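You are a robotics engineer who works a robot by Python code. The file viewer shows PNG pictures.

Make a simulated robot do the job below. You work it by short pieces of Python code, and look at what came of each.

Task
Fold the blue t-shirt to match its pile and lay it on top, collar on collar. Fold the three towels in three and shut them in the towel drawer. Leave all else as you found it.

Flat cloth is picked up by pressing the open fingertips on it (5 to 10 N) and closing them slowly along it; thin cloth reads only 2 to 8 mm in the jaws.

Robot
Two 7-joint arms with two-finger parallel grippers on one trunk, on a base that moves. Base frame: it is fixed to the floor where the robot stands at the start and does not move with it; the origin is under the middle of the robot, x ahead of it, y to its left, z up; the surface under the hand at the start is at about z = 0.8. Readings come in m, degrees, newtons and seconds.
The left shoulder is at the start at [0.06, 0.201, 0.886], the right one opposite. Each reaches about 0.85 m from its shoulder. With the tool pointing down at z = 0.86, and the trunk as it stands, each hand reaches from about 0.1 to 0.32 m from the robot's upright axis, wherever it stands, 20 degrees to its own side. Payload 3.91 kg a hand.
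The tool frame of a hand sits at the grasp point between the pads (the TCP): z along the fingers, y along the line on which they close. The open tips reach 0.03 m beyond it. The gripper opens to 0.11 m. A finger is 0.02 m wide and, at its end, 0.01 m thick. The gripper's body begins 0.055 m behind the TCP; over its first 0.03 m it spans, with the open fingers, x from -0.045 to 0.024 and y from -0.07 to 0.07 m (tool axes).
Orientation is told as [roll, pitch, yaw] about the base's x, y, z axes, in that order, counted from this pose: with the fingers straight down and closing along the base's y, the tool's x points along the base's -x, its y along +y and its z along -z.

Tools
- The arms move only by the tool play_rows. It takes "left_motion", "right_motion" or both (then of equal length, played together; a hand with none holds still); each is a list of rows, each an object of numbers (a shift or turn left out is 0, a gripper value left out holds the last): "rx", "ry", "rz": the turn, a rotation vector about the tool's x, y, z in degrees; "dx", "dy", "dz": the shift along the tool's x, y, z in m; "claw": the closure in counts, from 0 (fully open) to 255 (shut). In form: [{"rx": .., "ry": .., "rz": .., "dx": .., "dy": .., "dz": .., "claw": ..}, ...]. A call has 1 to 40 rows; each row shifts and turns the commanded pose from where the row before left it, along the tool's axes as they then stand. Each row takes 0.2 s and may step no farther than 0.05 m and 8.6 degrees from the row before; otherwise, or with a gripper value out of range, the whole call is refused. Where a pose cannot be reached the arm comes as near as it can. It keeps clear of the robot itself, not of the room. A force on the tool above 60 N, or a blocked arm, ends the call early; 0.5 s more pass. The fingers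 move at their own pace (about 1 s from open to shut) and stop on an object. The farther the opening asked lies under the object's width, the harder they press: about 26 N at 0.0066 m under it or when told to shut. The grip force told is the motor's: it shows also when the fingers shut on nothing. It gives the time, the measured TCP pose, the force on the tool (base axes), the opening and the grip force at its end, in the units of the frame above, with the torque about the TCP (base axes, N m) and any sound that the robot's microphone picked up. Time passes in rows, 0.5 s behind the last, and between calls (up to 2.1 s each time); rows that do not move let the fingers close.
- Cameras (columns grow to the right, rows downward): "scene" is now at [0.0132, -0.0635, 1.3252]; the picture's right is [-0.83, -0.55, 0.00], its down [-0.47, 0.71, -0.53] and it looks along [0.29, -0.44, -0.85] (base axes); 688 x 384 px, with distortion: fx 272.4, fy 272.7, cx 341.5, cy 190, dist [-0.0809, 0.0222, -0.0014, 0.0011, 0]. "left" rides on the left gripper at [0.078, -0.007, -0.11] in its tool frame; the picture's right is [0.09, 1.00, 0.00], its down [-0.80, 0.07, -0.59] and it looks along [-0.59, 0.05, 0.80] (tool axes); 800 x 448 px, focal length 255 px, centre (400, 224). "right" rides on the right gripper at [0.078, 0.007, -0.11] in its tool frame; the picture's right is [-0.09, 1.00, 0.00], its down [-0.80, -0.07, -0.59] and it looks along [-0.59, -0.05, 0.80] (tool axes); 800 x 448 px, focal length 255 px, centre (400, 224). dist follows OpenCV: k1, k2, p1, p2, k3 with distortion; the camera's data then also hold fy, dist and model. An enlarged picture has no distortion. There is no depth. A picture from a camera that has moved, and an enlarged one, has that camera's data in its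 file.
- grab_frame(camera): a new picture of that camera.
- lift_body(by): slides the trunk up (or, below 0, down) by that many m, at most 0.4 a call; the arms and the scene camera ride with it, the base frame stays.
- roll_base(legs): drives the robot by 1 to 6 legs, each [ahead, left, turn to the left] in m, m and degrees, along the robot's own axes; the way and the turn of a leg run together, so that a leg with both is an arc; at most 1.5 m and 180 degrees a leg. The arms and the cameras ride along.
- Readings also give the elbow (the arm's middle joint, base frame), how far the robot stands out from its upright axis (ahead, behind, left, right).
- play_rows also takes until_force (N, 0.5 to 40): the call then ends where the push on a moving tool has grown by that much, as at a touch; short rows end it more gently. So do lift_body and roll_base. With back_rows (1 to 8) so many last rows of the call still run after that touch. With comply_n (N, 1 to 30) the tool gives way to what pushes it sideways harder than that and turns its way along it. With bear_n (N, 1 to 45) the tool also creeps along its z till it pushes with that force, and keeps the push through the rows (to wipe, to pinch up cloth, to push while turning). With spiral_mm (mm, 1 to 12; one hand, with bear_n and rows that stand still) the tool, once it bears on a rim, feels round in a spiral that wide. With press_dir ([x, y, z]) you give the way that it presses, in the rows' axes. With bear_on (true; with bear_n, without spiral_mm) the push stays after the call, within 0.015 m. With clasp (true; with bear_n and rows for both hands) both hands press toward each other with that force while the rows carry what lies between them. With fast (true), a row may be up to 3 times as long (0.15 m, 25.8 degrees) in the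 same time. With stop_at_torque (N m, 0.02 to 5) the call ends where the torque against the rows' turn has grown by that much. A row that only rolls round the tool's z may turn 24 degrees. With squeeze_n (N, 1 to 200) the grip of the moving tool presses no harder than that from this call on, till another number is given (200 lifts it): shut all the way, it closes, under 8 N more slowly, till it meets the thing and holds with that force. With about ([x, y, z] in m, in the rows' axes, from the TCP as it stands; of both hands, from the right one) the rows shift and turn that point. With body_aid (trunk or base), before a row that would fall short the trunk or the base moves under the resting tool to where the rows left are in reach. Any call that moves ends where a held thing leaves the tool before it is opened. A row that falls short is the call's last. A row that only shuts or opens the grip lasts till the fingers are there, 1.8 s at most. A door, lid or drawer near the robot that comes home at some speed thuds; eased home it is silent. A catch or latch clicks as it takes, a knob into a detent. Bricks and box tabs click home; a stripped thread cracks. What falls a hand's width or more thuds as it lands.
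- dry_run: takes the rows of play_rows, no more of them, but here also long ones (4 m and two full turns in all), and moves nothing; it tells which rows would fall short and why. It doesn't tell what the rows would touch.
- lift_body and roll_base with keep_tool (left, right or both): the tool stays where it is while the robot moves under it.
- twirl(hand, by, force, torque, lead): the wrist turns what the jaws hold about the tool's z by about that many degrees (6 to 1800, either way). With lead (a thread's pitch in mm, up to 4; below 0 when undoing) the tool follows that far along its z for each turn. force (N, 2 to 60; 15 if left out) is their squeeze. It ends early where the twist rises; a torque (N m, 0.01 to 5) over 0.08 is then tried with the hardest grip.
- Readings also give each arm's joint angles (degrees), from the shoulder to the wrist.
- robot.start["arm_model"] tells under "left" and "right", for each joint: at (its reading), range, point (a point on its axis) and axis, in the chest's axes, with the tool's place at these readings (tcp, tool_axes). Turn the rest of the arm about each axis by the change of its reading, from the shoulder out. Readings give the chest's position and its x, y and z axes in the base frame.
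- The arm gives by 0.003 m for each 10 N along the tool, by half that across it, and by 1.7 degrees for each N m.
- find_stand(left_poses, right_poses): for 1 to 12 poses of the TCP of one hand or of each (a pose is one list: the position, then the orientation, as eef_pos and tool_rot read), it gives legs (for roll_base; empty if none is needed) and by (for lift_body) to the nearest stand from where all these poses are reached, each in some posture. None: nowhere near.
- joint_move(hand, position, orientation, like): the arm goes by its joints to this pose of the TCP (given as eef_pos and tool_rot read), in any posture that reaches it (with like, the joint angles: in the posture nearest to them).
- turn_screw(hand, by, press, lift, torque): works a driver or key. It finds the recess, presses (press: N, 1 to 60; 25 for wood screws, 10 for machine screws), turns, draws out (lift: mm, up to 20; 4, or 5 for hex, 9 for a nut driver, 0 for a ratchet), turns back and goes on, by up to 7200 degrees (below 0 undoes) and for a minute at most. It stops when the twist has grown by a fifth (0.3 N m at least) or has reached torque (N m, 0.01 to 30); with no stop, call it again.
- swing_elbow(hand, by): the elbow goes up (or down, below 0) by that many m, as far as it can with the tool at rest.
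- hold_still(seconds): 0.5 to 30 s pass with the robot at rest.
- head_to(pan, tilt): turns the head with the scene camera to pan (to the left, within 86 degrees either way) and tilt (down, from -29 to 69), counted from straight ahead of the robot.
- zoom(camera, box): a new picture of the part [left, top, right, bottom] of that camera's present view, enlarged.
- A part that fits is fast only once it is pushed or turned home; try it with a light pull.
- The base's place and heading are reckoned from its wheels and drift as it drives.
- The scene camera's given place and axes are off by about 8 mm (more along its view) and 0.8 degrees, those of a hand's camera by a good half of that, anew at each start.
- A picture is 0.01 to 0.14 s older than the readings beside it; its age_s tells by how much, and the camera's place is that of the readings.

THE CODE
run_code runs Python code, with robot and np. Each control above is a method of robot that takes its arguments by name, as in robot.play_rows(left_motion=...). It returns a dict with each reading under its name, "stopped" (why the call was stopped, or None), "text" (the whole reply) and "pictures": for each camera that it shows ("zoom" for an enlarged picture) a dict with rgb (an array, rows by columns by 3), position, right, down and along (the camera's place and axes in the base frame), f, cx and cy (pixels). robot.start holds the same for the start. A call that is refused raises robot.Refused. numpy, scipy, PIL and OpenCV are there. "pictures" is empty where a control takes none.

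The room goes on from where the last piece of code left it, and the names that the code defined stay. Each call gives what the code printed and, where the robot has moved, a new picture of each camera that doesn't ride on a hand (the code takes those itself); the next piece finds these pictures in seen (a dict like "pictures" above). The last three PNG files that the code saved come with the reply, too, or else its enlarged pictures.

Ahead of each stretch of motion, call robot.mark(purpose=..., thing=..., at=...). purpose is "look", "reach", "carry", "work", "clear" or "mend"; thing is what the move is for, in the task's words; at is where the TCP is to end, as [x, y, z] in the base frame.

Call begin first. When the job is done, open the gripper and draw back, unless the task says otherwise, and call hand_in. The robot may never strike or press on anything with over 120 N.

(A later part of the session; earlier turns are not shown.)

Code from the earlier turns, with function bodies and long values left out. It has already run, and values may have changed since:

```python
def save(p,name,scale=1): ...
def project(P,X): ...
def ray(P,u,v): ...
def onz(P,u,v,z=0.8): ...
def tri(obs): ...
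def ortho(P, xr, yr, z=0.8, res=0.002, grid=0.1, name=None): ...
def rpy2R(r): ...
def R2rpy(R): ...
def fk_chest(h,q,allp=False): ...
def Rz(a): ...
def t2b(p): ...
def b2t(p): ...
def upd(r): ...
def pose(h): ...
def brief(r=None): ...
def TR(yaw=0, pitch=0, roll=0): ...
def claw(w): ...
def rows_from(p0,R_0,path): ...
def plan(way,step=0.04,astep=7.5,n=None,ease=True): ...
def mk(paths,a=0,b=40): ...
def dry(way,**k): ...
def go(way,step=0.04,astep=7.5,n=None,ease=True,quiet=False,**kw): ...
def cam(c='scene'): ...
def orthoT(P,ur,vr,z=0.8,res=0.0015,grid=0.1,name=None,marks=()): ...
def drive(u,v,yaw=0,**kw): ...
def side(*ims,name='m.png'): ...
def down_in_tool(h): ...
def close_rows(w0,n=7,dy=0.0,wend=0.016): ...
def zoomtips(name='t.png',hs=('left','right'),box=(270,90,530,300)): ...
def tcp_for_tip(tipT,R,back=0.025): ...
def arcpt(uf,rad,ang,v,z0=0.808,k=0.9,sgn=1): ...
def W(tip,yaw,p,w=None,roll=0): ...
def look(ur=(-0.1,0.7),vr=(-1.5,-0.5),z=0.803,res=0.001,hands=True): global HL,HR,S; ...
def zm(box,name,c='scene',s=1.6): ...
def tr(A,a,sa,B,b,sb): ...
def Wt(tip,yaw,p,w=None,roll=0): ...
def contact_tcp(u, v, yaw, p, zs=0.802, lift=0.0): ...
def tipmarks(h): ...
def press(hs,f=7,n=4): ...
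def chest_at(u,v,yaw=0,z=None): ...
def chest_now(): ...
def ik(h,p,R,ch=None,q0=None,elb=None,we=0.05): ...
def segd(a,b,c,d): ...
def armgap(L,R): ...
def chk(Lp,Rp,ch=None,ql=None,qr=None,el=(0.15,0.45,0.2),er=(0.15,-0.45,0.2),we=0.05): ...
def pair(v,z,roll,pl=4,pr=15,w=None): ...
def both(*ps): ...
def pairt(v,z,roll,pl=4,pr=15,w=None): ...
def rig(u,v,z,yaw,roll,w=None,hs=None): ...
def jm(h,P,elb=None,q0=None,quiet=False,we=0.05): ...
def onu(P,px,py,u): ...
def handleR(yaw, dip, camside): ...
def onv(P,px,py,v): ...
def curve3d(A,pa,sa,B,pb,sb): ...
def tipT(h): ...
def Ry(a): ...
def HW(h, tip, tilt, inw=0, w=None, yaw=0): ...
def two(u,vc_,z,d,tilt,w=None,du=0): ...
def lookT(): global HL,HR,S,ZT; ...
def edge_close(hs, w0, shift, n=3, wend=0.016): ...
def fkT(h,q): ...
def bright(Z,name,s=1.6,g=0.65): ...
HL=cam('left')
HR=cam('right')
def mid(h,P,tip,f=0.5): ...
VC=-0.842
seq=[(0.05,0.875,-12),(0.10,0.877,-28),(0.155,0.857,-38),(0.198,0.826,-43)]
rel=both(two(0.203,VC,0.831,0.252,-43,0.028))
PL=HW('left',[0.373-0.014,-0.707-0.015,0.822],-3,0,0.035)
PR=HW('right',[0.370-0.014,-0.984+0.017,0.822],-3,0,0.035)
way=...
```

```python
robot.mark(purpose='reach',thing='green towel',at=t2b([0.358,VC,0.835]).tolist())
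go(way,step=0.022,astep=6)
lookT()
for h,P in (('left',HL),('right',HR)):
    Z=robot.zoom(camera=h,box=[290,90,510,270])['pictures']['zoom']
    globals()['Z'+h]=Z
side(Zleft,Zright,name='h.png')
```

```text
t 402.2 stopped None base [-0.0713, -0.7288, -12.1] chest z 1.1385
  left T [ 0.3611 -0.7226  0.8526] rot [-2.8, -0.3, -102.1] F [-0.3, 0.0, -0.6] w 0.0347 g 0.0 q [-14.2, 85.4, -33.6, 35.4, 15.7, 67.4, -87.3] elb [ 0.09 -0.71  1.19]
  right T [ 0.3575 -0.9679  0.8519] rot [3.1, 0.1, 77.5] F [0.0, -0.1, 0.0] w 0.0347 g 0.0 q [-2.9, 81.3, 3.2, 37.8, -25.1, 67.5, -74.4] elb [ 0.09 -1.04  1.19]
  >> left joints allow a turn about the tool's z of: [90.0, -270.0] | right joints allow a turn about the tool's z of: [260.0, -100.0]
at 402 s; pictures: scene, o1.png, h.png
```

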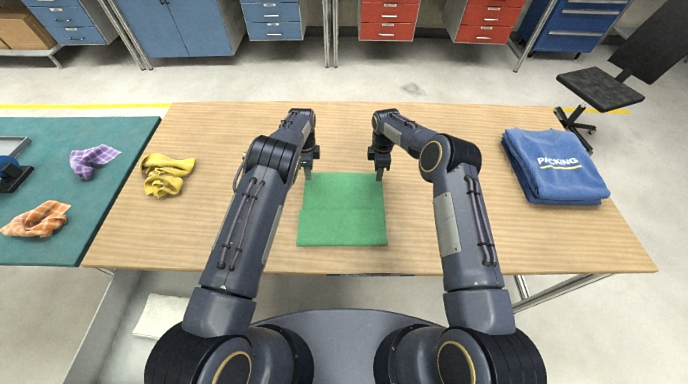

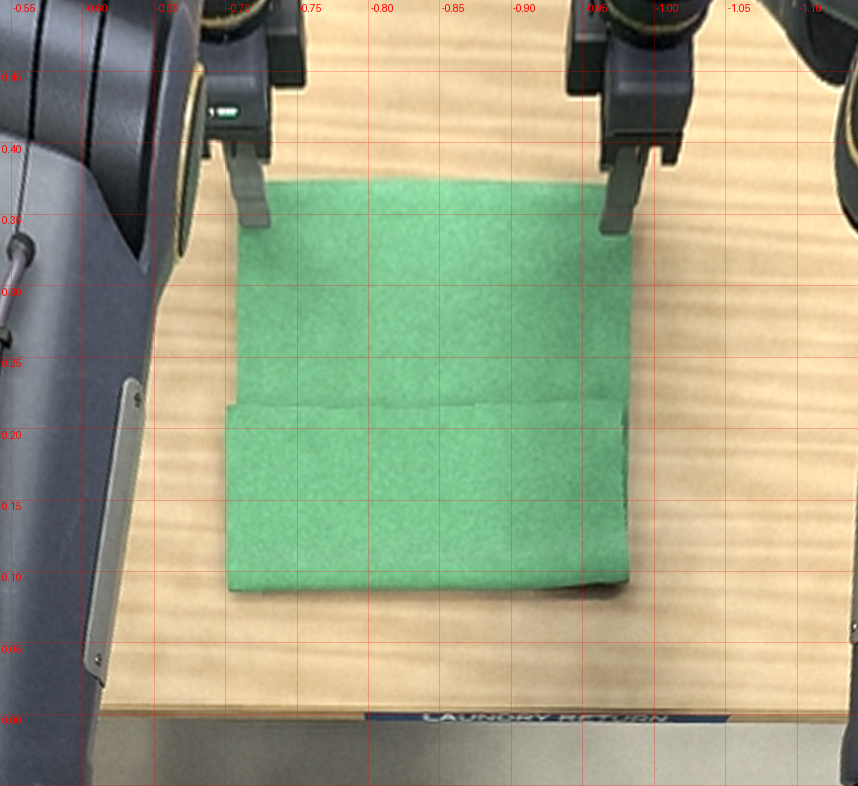

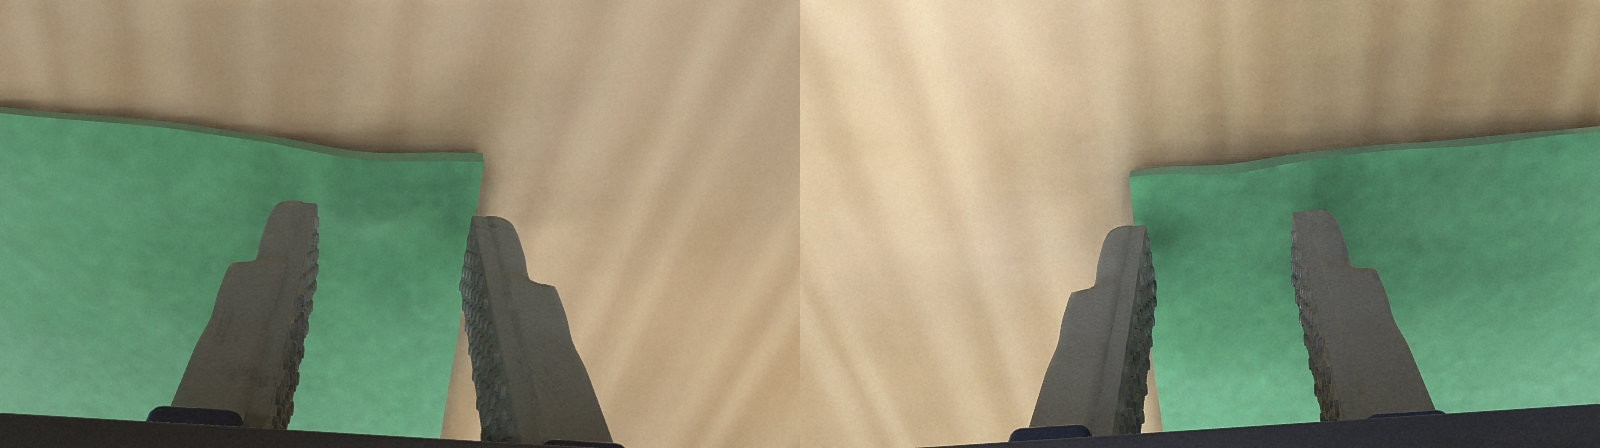

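```python
for z in (0.805,0.808):
    print(b2t(onz(Zleft,483,162,z)).round(4), b2t(onz(Zright,331,177,z)).round(4))
print(tipT('left'),tipT('right'))
c=project(ZT,t2b([0.372,-0.707,0.805])); 
```

```text
[ 0.3778 -0.7037  0.805 ] [ 0.3719 -0.9818  0.805 ]
[ 0.3774 -0.7026  0.808 ] [ 0.3716 -0.9831  0.808 ]
[ 0.35959623 -0.7227779   0.82263623] [ 0.35589436 -0.9679509   0.82194395]
at 402 s; pictures: none, as the robot has not moved
```

```python
way={'left':[HW('left',[0.366,-0.719,0.816],-2.5,0,0.035),HW('left',[0.367,-0.719,0.807],-2.5,0,0.035)],'right':[HW('right',[0.363,-0.967,0.816],-2.5,0,0.035),HW('right',[0.364,-0.967,0.807],-2.5,0,0.035)]}
dry(way)
go(way,step=0.01,quiet=True)
r=press(['left','right'],f=6); brief(r)
zoomtips('t0.png',box=(290,90,510,270))
r=edge_close(['left','right'],0.035,[-0.009,0,0],n=2)
zoomtips(box=(290,90,510,270))
```

```text
rows 1 every row is in reach
t 406.0 stopped None base [-0.0713, -0.7288, -12.1] chest z 1.1385
  left T [ 0.3684 -0.7193  0.8318] rot [-2.5, 0.2, -102.2] F [-1.7, 0.4, 5.4] w 0.035 g 0.4 q [-11.8, 89.5, -33.5, 29.3, 15.1, 68.4, -86.6] elb [ 0.09 -0.7   1.16]
  right T [ 0.3652 -0.9669  0.8327] rot [2.5, 0.0, 77.9] F [0.2, 0.4, 4.2] w 0.0348 g 0.3 q [-2.5, 85.5, 3.3, 32.4, -25.1, 67.8, -76.0] elb [ 0.1  -1.04  1.17]
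  >> right joints allow a turn about the tool's z of: [260.0, -100.0]
t 407.8 stopped None base [-0.0713, -0.7288, -12.1] chest z 1.1385
  left T [ 0.3589 -0.7192  0.8323] rot [-2.6, 0.1, -102.2] F [-1.1, -0.6, 5.6] w 0.0049 g 15.9 q [-13.2, 87.2, -33.2, 35.1, 15.1, 65.5, -87.3] elb [ 0.09 -0.71  1.18]
  right T [ 0.356 -0.967  0.833] rot [2.7, -0.1, 77.9] F [1.1, 0.3, 6.4] w 0.0044 g 26.0 q [-2.4, 83.3, 3.0, 37.3, -25.2, 65.5, -74.8] elb [ 0.1  -1.04  1.18]
  >> left joints allow a turn about the tool's z of: [90.0, -270.0] | right joints allow a turn about the tool's z of: [260.0, -100.0]
at 408 s; pictures: scene, t0.png, t.png
```

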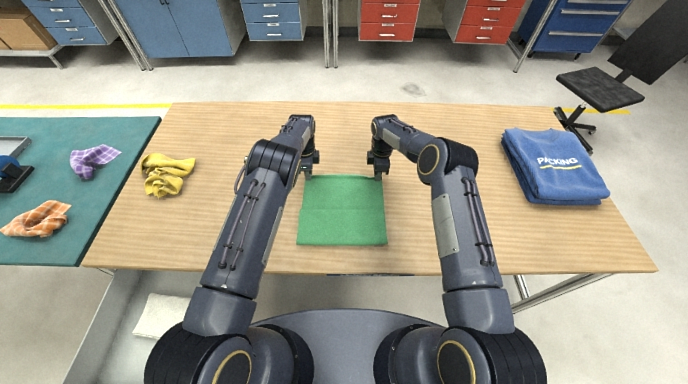

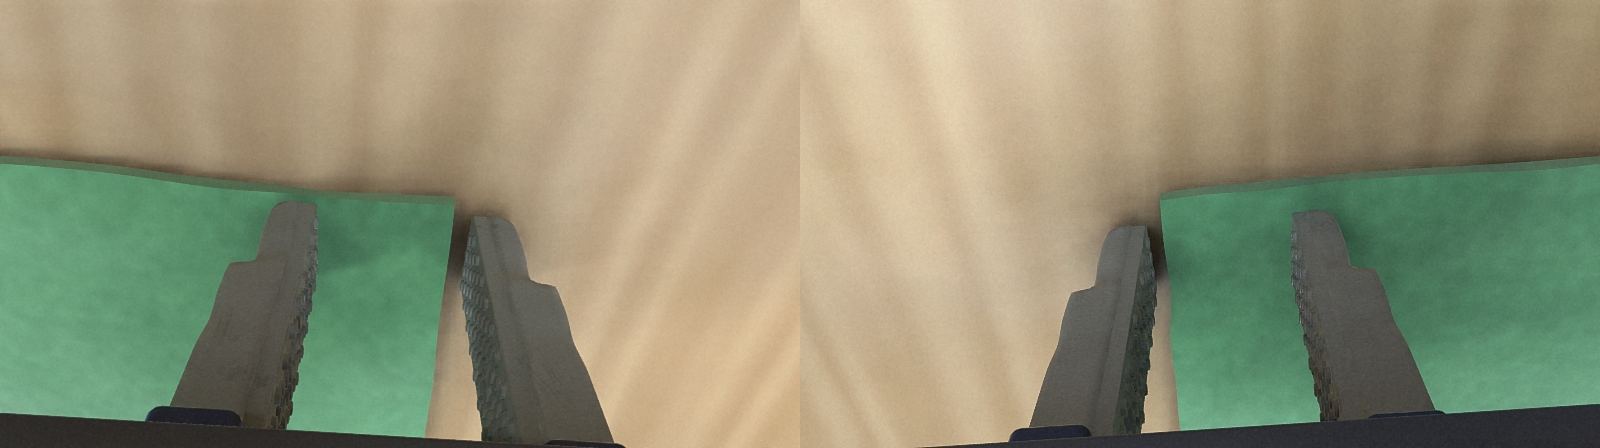

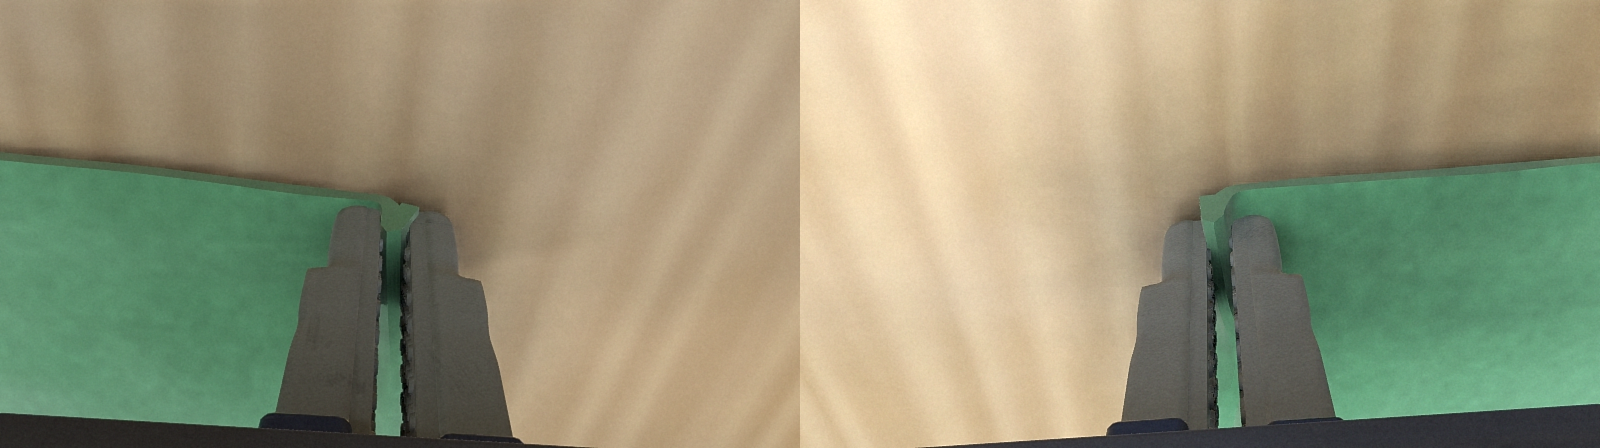

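```python
VC=-0.843
def twoi(u,z,t,inw,d,w=None): return HW('left',[u,VC+d/2,z],t,inw,w),HW('right',[u,VC-d/2,z],t,inw,w)
way=both(*[twoi(u,z,t,i,0.247) for u,z,t,i in [(0.343,0.832,2,2),(0.295,0.877,12,8),(0.228,0.895,22,14),(0.163,0.872,30,16),(0.116,0.834,35,16)]])
dry(way)
robot.mark(purpose='work',thing='green towel',at=t2b([0.10,VC,0.858]).tolist())
go(way,step=0.024,astep=6)
lookT()
```

```text
rows 9 every row is in reach
t 412.0 stopped None base [-0.0713, -0.7288, -12.1] chest z 1.1395
  left T [ 0.0992 -0.7103  0.8542] rot [36.0, -13.1, -111.7] F [-0.4, -1.3, -0.5] w 0.0041 g 25.6 q [17.3, 57.2, 10.0, 133.6, 1.5, -43.2, -117.1] elb [ 0.03 -0.5   1.28]
  right T [ 0.0999 -0.9743  0.8538] rot [-36.0, -13.2, 86.9] F [0.4, 0.7, -0.2] w 0.0043 g 25.5 q [-16.4, 61.0, -24.6, 133.6, -19.9, -48.8, -72.4] elb [ 0.04 -1.02  1.32]
  >> left joints allow a turn about the tool's z of: [170.0, -360.0] | right joints allow a turn about the tool's z of: [360.0, -170.0]
at 412 s; pictures: scene, h.png, o1.png
```

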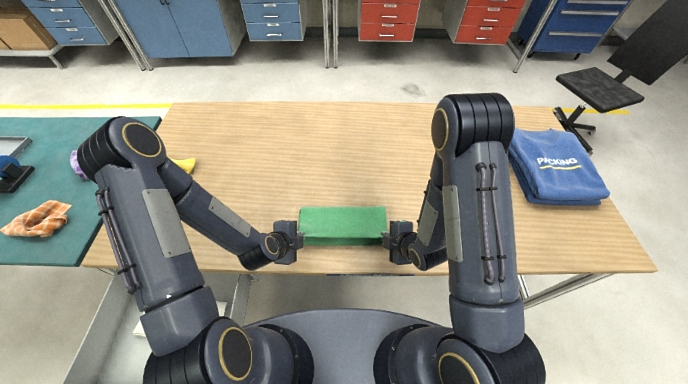

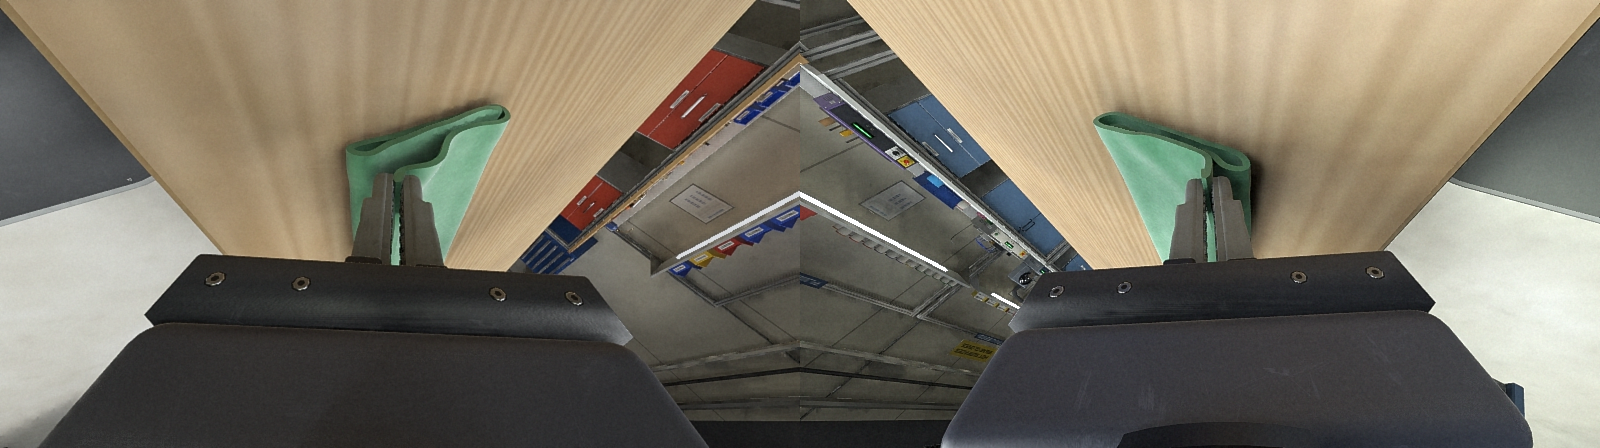

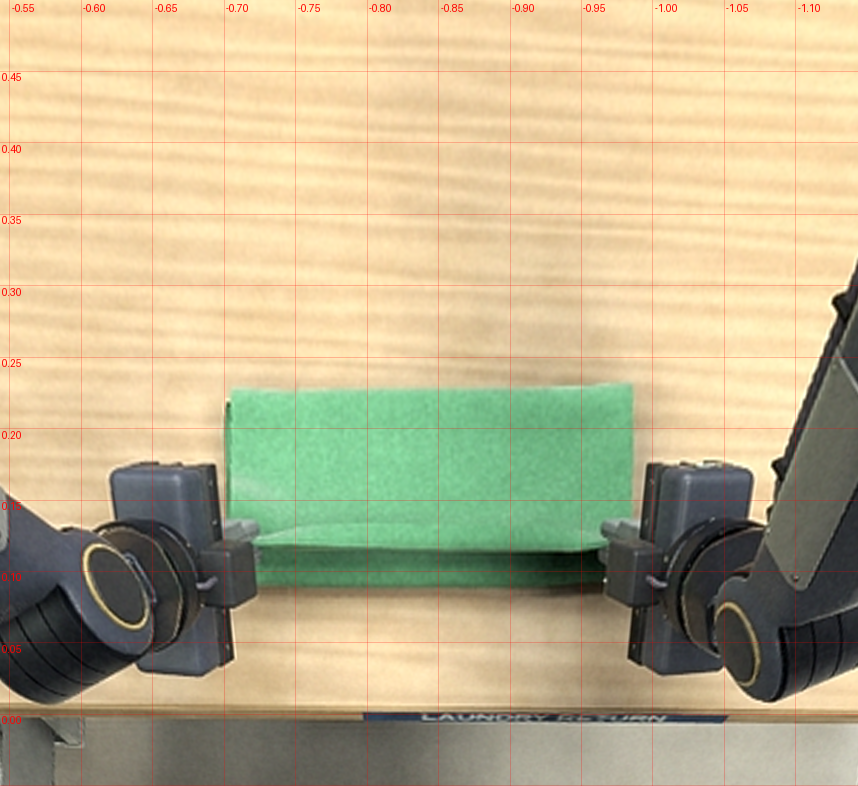

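```python
go(both(twoi(0.107,0.833,35,16,0.249)),n=1,ease=False,quiet=True)
robot.mark(purpose='clear',thing='green towel',at=t2b([0.05,VC,0.89]).tolist())
go(both(twoi(0.102,0.835,33,15,0.249,0.028)),n=3,ease=False,quiet=True)
zoomtips('t0.png',box=(290,70,530,270))
sw=[twoi(0.080,0.831,24,12,0.25,0.028),twoi(0.052,0.830,14,9,0.252,0.028),twoi(0.047,0.86,8,6,0.26,0.028)]
way=both(*sw)
way['left']+=[Wt([0.085,-0.70,0.885],-55,0,0.04,roll=0),Wt([0.14,-0.71,0.875],-15,0,0.045,roll=-5),Wt([0.155,-0.72,0.85],0,0,0.045,roll=-7)]
way['right']+=[Wt([0.06,-1.02,0.92],80,10,0.035),Wt([0.085,-1.09,1.0],70,17,0.035),Wt([0.10,-1.11,1.03],65,20,0.035)]
dry(way)
```

```text
rows 19 every row is in reach
at 415 s; pictures: scene, t0.png
```

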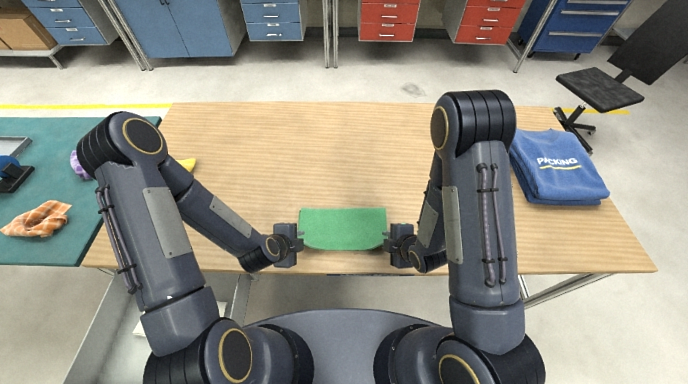

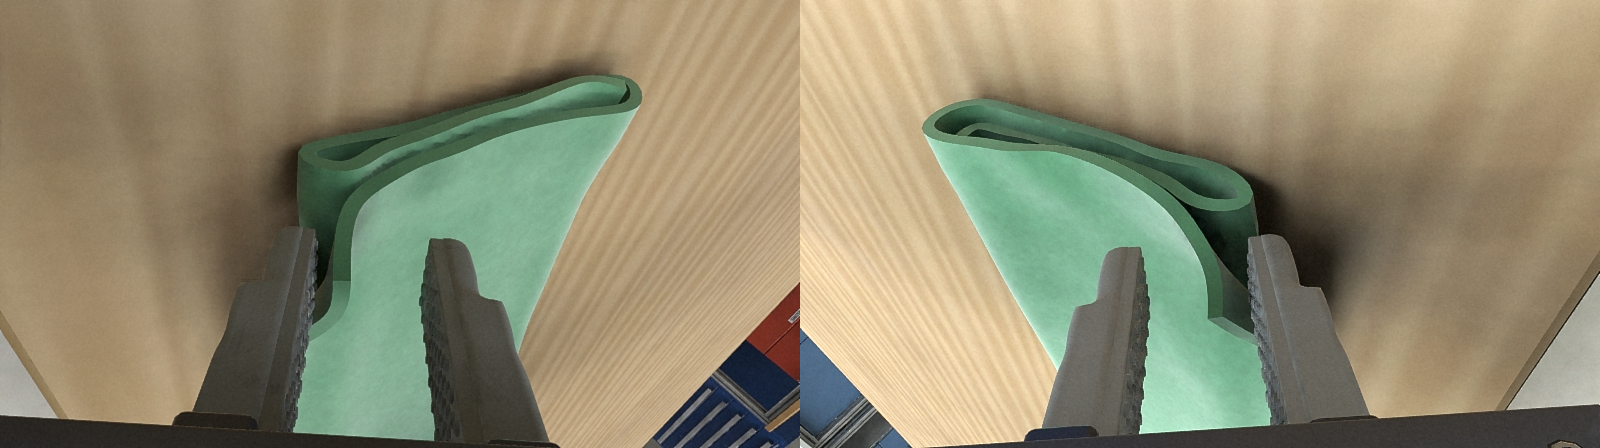

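```python
go(way,step=0.028,astep=7)
lookT()
```

```text
t 419.8 stopped None base [-0.0713, -0.7288, -12.1] chest z 1.1395
  left T [ 0.1548 -0.7161  0.88  ] rot [-6.8, 0.2, -12.3] F [0.0, -0.3, -0.3] w 0.0451 g 0.0 q [-45.2, 72.3, -58.7, 103.8, 65.9, 46.8, -42.7] elb [-0.01 -0.82  1.32]
  right T [ 0.0953 -1.1194  1.0575] rot [0.2, -20.2, 52.7] F [0.2, -0.2, 0.6] w 0.0352 g 0.0 q [10.9, 10.7, -7.1, 114.4, 3.3, 46.5, -86.2] elb [-0.18 -1.17  1.45]
  >> left joints allow a turn about the tool's z of: [230.0, -220.0] | right joints allow a turn about the tool's z of: [310.0, -90.0]
at 420 s; pictures: scene, h.png, o1.png
```

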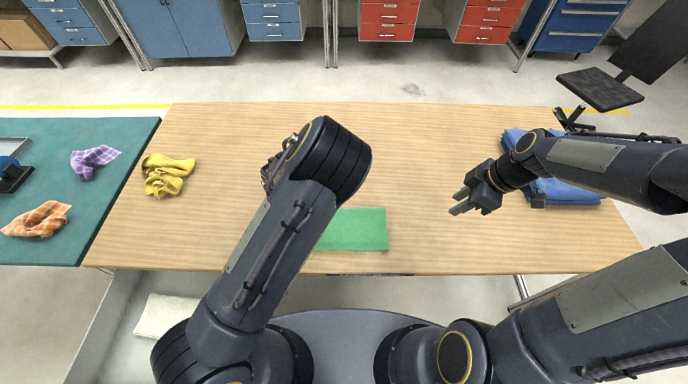

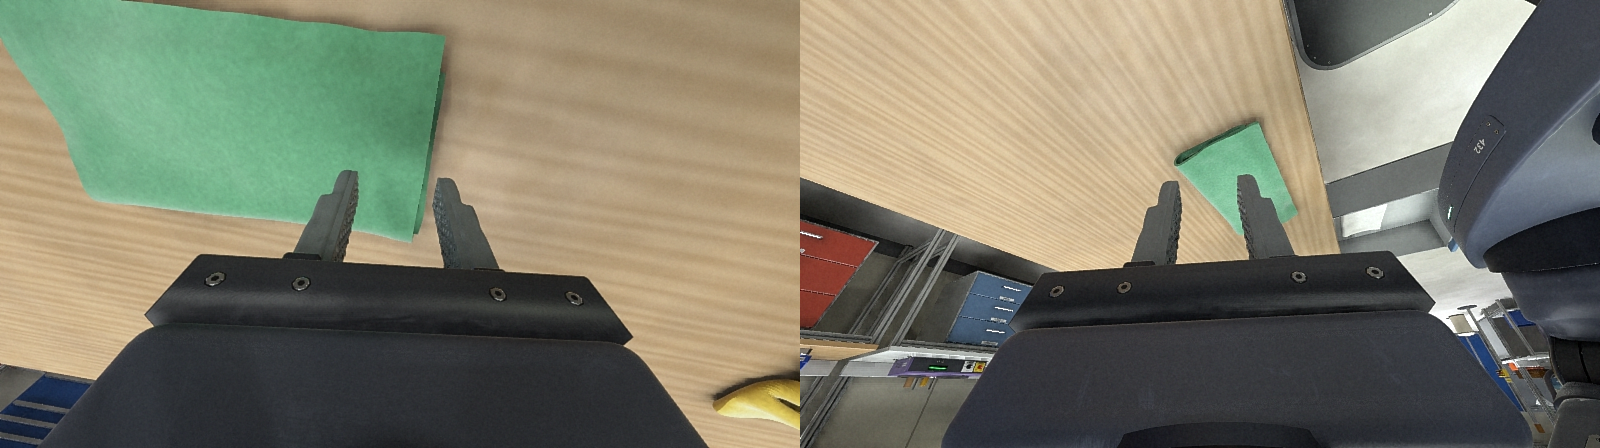

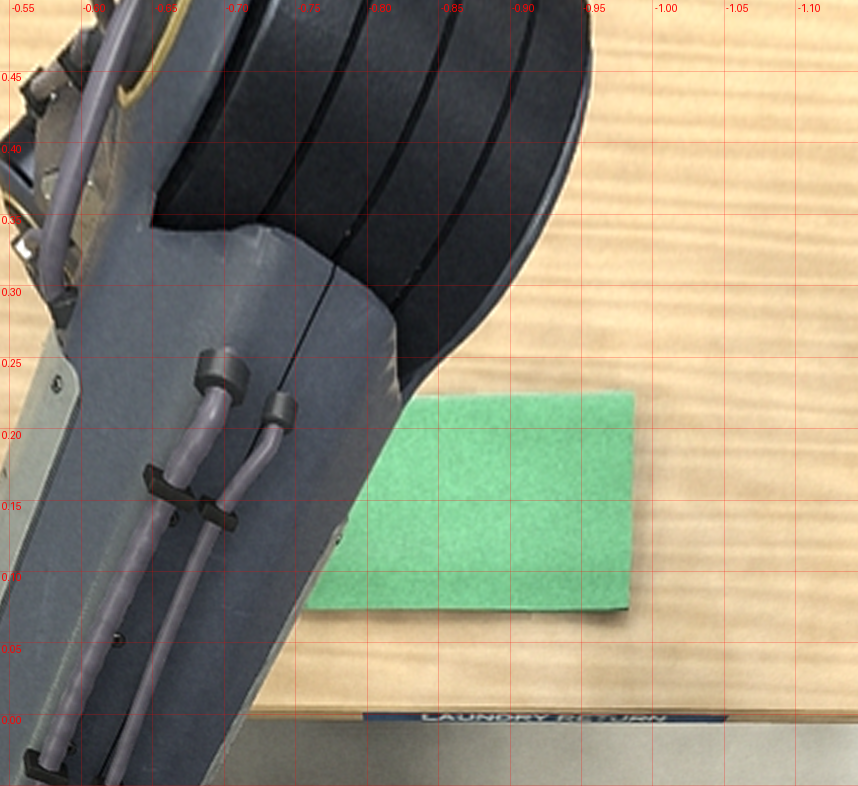

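```python
for px,z in [((445,36),0.808),((412,241),0.815),((446,70),0.810),((419,232),0.810),((435,140),0.810)]: print(b2t(onz(HL,*px,z)).round(4))
Zs=robot.zoom(camera='right',box=[350,100,520,250])['pictures']['zoom']; save(Zs,'z.png',1.5)
Zd=robot.zoom(camera='scene',box=[60,260,260,384])['pictures']['zoom']; save(Zd,'zd.png',1.5)
G=Wt([0.152,-0.718,0.812],0,0,0.045,roll=-7)
way={'left':[G,Wt([0.15,-0.75,0.93],0,0,None,roll=-10),Wt([0.13,-0.74,1.09],0,0,None,roll=-15),Wt([0.02,-0.55,1.12],0,0,None,roll=-15),Wt([-0.09,-0.45,1.06],0,0,None,roll=-15),Wt([-0.09,-0.45,0.95],0,0,None,roll=-15),Wt([-0.09,-0.365,0.84],0,0,None,roll=-15),Wt([-0.09,-0.212,0.66],0,0,None,roll=-15)]}
dry(way)
```

```text
[ 0.0739 -0.7048  0.808 ]
[ 0.2224 -0.7065  0.815 ]
[ 0.0902 -0.7012  0.81  ]
[ 0.2151 -0.7014  0.81  ]
[ 0.1326 -0.7008  0.81  ]
rows 38 every row is in reach
at 420 s; pictures: scene, z.png, zd.png
```

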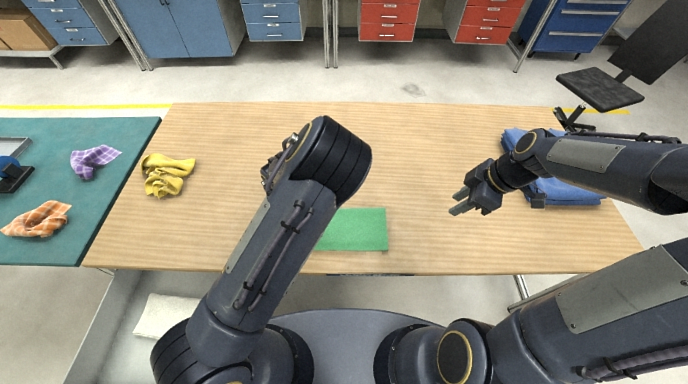

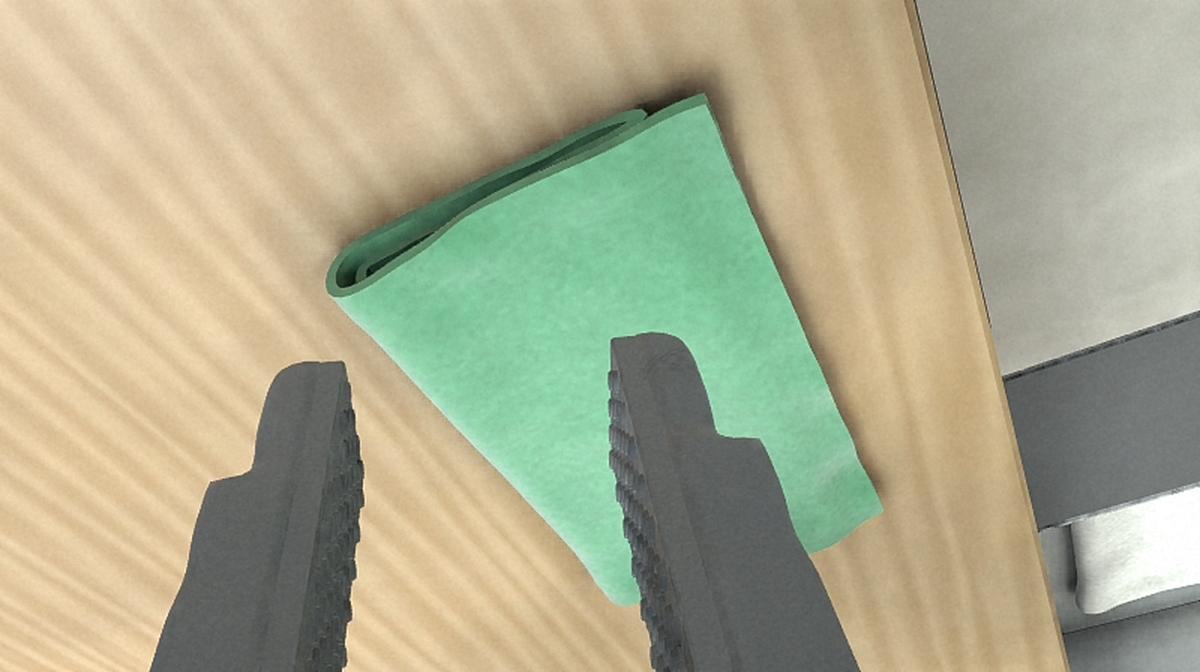

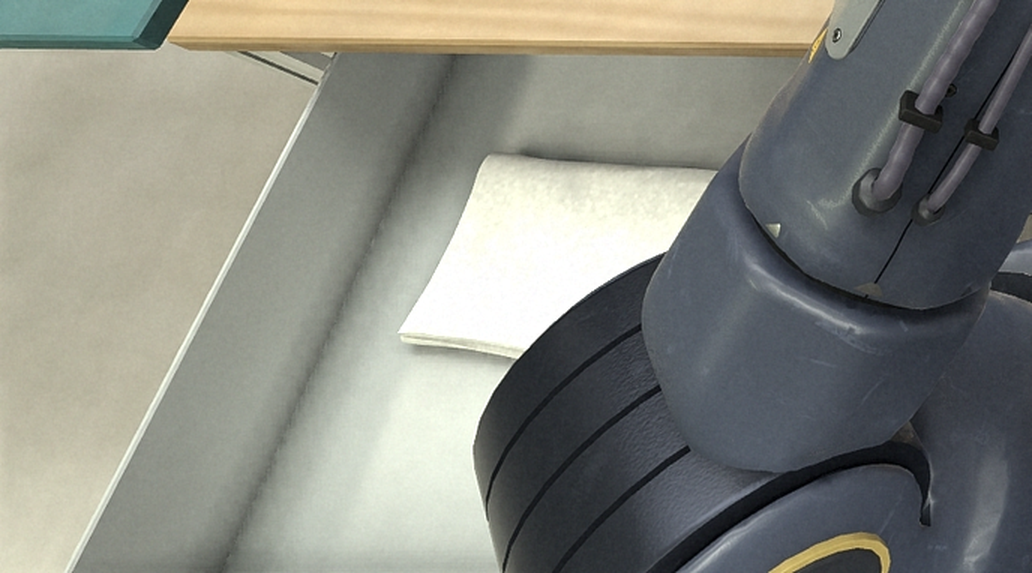

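```python
G=Wt([0.151,-0.718,0.812],0,0,0.045,roll=-7)
robot.mark(purpose='reach',thing='green towel',at=np.asarray(G[0]).tolist())
go({'left':[G]},step=0.014,quiet=True)
r=press(['left'],f=6); brief(r)
Za=robot.zoom(camera='left',box=[270,80,530,280])['pictures']['zoom']
r=edge_close(['left'],0.045,[0,-0.011,0],n=2,wend=0.024)
Zb=robot.zoom(camera='left',box=[270,80,530,280])['pictures']['zoom']; side(Za,Zb,name='t.png')
```

```text
t 422.9 stopped None base [-0.0713, -0.7288, -12.1] chest z 1.1397
  left T [ 0.151  -0.7147  0.8353] rot [-7.5, -0.1, -12.0] F [-0.1, -0.6, 4.6] w 0.0452 g 0.8 q [-40.5, 76.2, -53.7, 102.9, 72.1, 42.2, -48.2] elb [ 0.01 -0.81  1.29]
  right T [ 0.0953 -1.1197  1.0575] rot [0.2, -20.3, 52.7] F [0.3, -0.1, 0.4] w 0.0352 g 0.0 q [10.9, 10.8, -7.1, 114.4, 3.3, 46.5, -86.3] elb [-0.18 -1.17  1.45]
  >> left joints allow a turn about the tool's z of: [230.0, -220.0]
t 424.4 stopped None base [-0.0713, -0.7288, -12.1] chest z 1.1398
  left T [ 0.1516 -0.7272  0.8373] rot [-7.5, -0.1, -12.1] F [-1.7, -2.6, 10.0] w 0.0083 g 26.2 q [-41.9, 76.4, -53.3, 102.5, 71.7, 42.2, -46.1] elb [ 0.   -0.82  1.29]
  right T [ 0.0952 -1.12    1.0574] rot [0.2, -20.3, 52.7] F [0.1, -0.1, 0.5] w 0.0352 g 0.1 q [10.9, 10.9, -7.1, 114.4, 3.3, 46.5, -86.2] elb [-0.18 -1.17  1.45]
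  >> left joints allow a turn about the tool's z of: [230.0, -220.0]
at 424 s; pictures: scene, t.png
```

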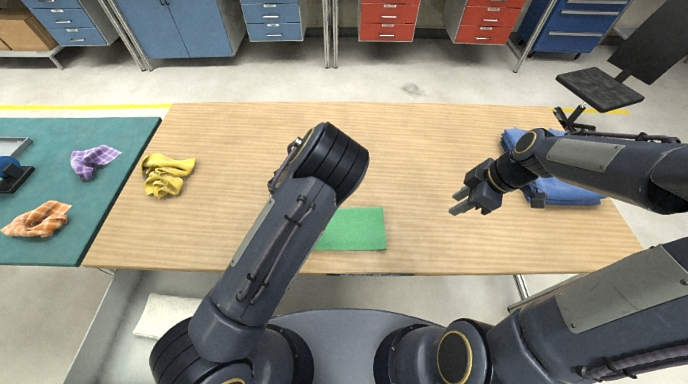

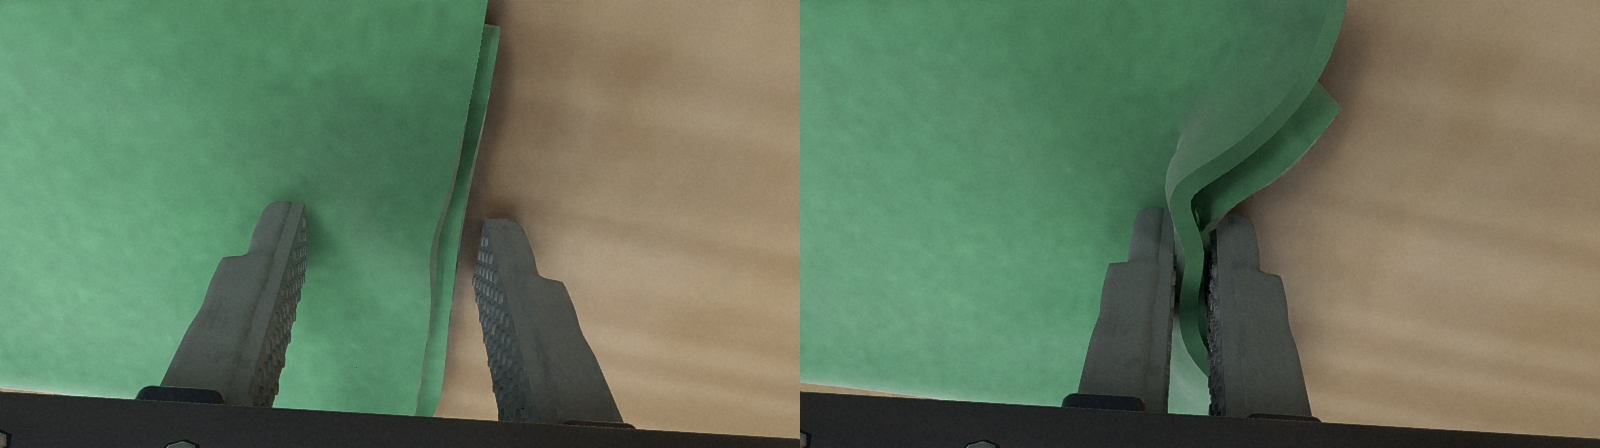

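```python
robot.mark(purpose='carry',thing='green towel',at=t2b([-0.09,-0.212,0.69]).tolist())
go({'left':[Wt([0.15,-0.745,0.90],0,0,None,roll=-11)]},step=0.025)
Za=robot.zoom(camera='left',box=[250,30,550,280])['pictures']['zoom']
Zb=robot.zoom(camera='right',box=[350,100,560,300])['pictures']['zoom']; side(Za,Zb,name='t.png')
```

```text
t 425.8 stopped None base [-0.0713, -0.7288, -12.1] chest z 1.1397
  left T [ 0.1489 -0.7385  0.9255] rot [-10.5, -0.1, -12.1] F [-0.5, -0.4, -0.5] w 0.0068 g 26.1 q [-49.8, 66.2, -60.8, 105.8, 62.9, 50.9, -39.2] elb [-0.04 -0.82  1.35]
  right T [ 0.0954 -1.1196  1.0576] rot [0.2, -20.2, 52.7] F [0.3, -0.1, 0.5] w 0.0352 g 0.2 q [10.9, 10.8, -7.1, 114.4, 3.3, 46.6, -86.3] elb [-0.18 -1.17  1.45]
  >> left joints allow a turn about the tool's z of: [230.0, -220.0]
at 426 s; pictures: scene, t.png
```

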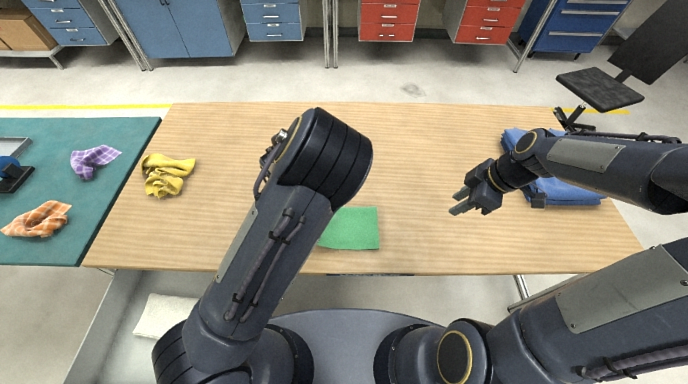

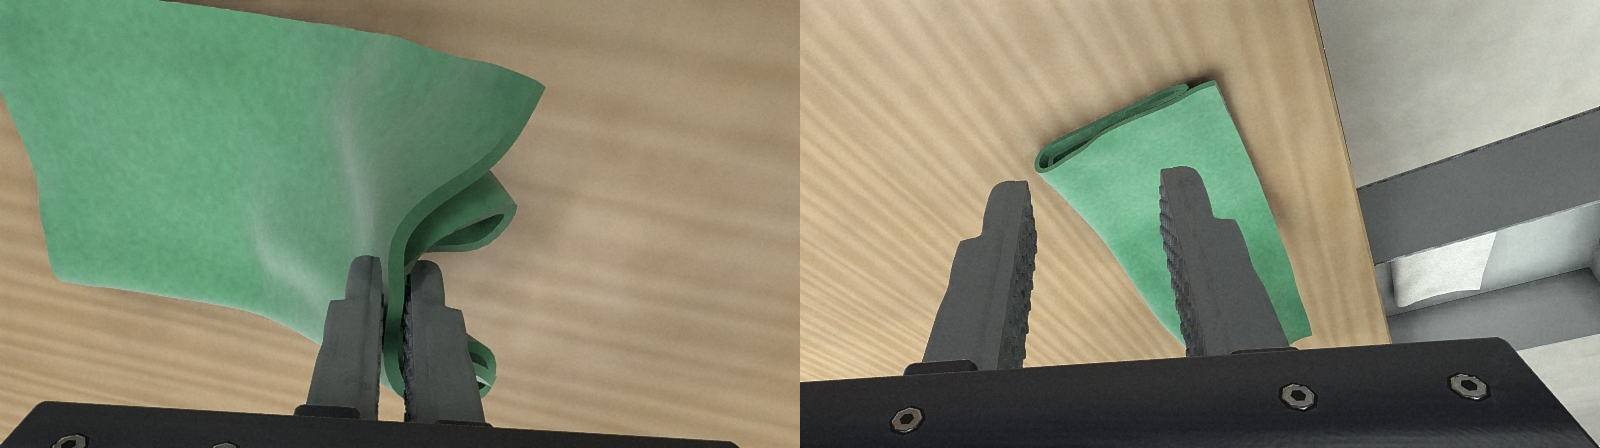

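```python
way={'left':[Wt([0.14,-0.75,1.0],0,0,None,roll=-14),Wt([0.12,-0.72,1.10],0,0,None,roll=-15),Wt([0.02,-0.55,1.12],0,0,None,roll=-15),Wt([-0.10,-0.445,1.06],0,0,None,roll=-15),Wt([-0.10,-0.44,0.95],0,0,None,roll=-15)]}
dry(way)
go(way,step=0.032)
r=upd(robot.head_to(pan=50,tilt=58))
HL=cam('left'); save(HL,'h.png',1.5)
Zd=zm([220,140,420,290],'zd.png')
```

```text
rows 20 every row is in reach
t 432.0 stopped None base [-0.0713, -0.7288, -12.1] chest z 1.1396
  left T [-0.1002 -0.4323  0.9781] rot [-15.0, 0.1, -12.1] F [0.3, 0.0, -0.8] w 0.0068 g 26.3 q [-66.3, -13.3, -118.9, 125.6, -20.8, 45.6, -39.4] elb [-0.27 -0.46  1.42]
  right T [ 0.0953 -1.1183  1.0579] rot [0.2, -20.2, 52.8] F [0.2, -0.4, 0.5] w 0.0352 g 0.1 q [10.9, 10.9, -7.1, 114.2, 3.3, 46.6, -86.2] elb [-0.18 -1.17  1.45]
  >> left joints allow a turn about the tool's z of: [180.0, -220.0]
at 434 s; pictures: scene, h.png, zd.png
```

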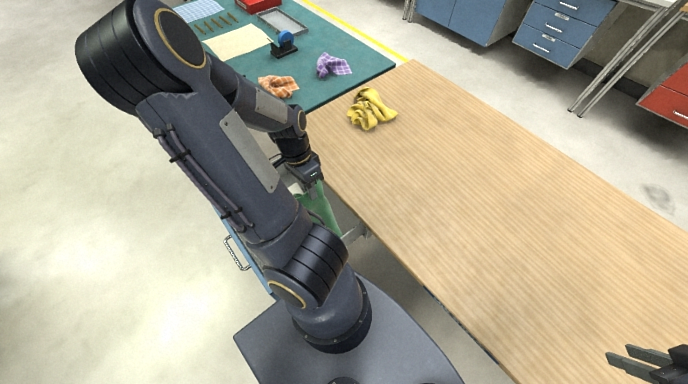

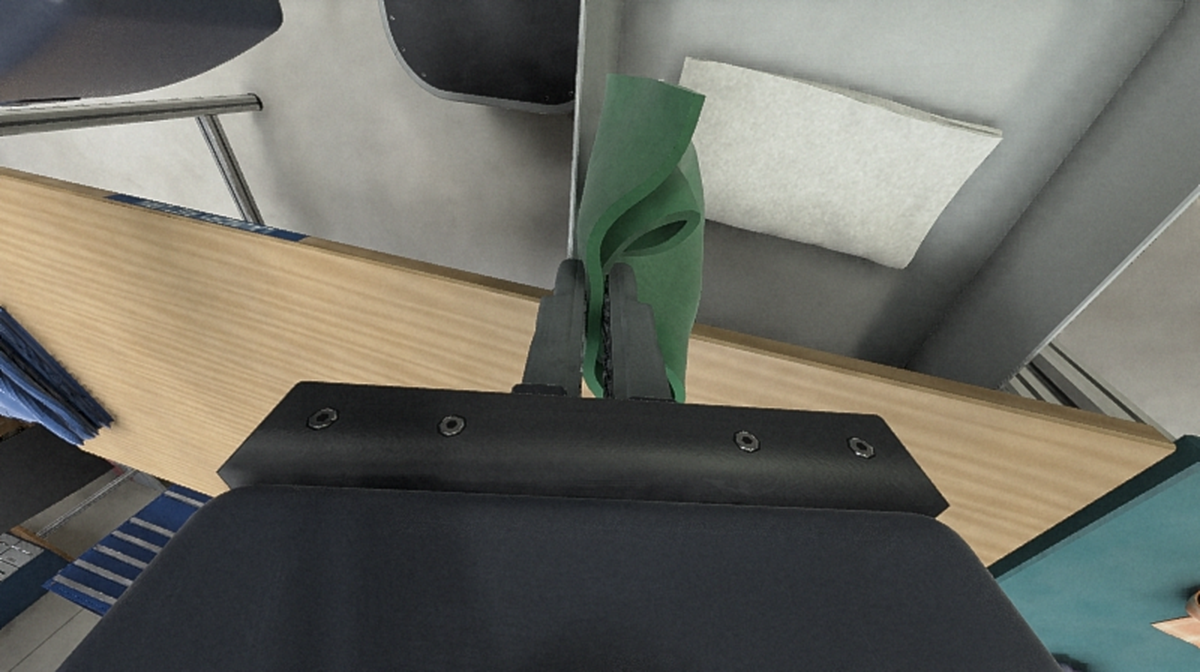

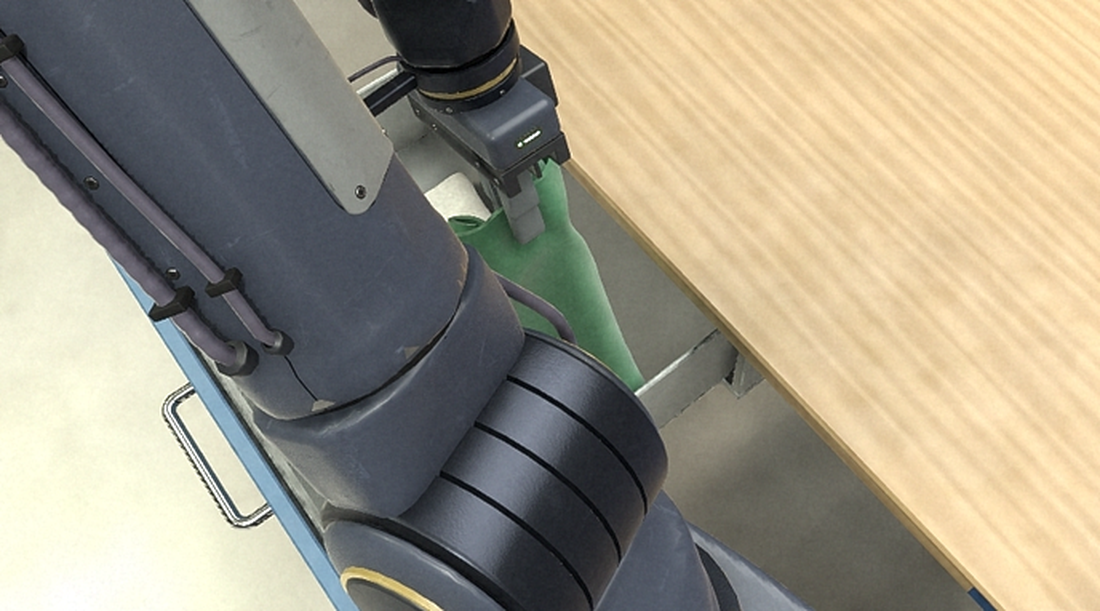

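```python
for px in [(687,57),(1002,137),(903,268),(705,218)]: print('white',b2t(onz(HL,px[0]/1.5,px[1]/1.5,0.64)).round(3))
for z in (0.69,0.70): print('green bottom',b2t(onz(HL,610/1.5,73/1.5,z)).round(3), b2t(onz(Zd,640/1.6,388/1.6,z+0.01)).round(3))
Z=robot.zoom(camera='left',box=[340,20,520,200])['pictures']['zoom']; bright(Z,'z.png',1.5)
```

```text
white [-0.184 -0.445  0.64 ]
white [-0.152 -0.165  0.64 ]
white [-0.024 -0.178  0.64 ]
white [-0.041 -0.393  0.64 ]
green bottom [-0.166 -0.505  0.69 ] [-0.051 -0.507  0.7  ]
green bottom [-0.167 -0.503  0.7  ] [-0.054 -0.51   0.71 ]
at 434 s; pictures: z.png
```

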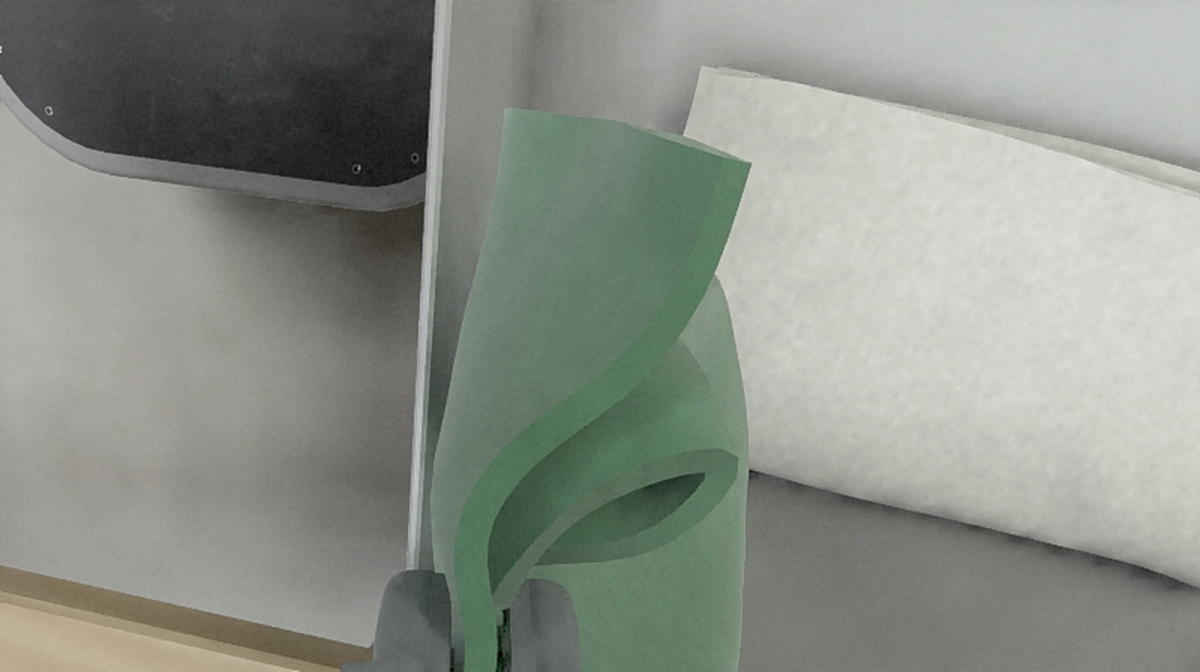

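```python
for z in (0.73,0.74,0.76): print('left wall top',z,[b2t(onz(HL,a/1.5,b/1.5,z)).round(3) for a,b in [(1030,362),(1198,190)]],'right',[b2t(onz(HL,a/1.5,b/1.5,z)).round(3) for a,b in [(583,5),(571,255)]])
print('floor line',[b2t(onz(HL,a/1.5,b/1.5,0.625)).round(3) for a,b in [(905,365),(1150,40)]])
```

```text
left wall top 0.73 [array([ 0.009, -0.088,  0.73 ]), array([-0.141, -0.089,  0.73 ])] right [array([-0.207, -0.521,  0.73 ]), array([-0.007, -0.521,  0.73 ])]
left wall top 0.74 [array([ 0.003, -0.097,  0.74 ]), array([-0.142, -0.098,  0.74 ])] right [array([-0.206, -0.518,  0.74 ]), array([-0.012, -0.518,  0.74 ])]
left wall top 0.76 [array([-0.007, -0.115,  0.76 ]), array([-0.144, -0.116,  0.76 ])] right [array([-0.205, -0.511,  0.76 ]), array([-0.022, -0.512,  0.76 ])]
floor line [array([ 0.103, -0.106,  0.625]), array([-0.224, -0.103,  0.625])]
at 434 s; pictures: none, as the robot has not moved
```

```python
seq=[(-0.110,-0.402,0.912,-15),(-0.110,-0.372,0.870,-15),(-0.106,-0.327,0.82,-15),(-0.100,-0.272,0.755,-14),(-0.095,-0.228,0.70,-12),(-0.093,-0.212,0.674,-10),(-0.092,-0.207,0.660,-9)]
way={'left':[Wt([u,v,z],0,0,None,roll=ro) for u,v,z,ro in seq]}
dry(way)
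go(way,step=0.022)
HL=cam('left'); save(HL,'h.png',1.5)
Zd=zm([220,140,420,290],'zd.png')
```

```text
rows 11 every row is in reach
t 438.3 stopped None base [-0.0713, -0.7288, -12.1] chest z 1.14
  left T [-0.0912 -0.2029  0.6891] rot [-9.5, -0.1, -12.1] F [0.0, -0.2, 0.1] w 0.0068 g 26.0 q [-83.4, -76.8, -131.4, 63.8, -65.1, 54.0, -42.0] elb [-0.28 -0.31  1.1 ]
  right T [ 0.0952 -1.1177  1.0581] rot [0.2, -20.2, 52.8] F [0.2, 0.0, 0.7] w 0.0352 g 0.0 q [10.9, 11.0, -7.1, 114.3, 3.3, 46.5, -86.3] elb [-0.18 -1.17  1.45]
  >> left joints allow a turn about the tool's z of: [130.0, -220.0]
at 438 s; pictures: scene, h.png, zd.png
```

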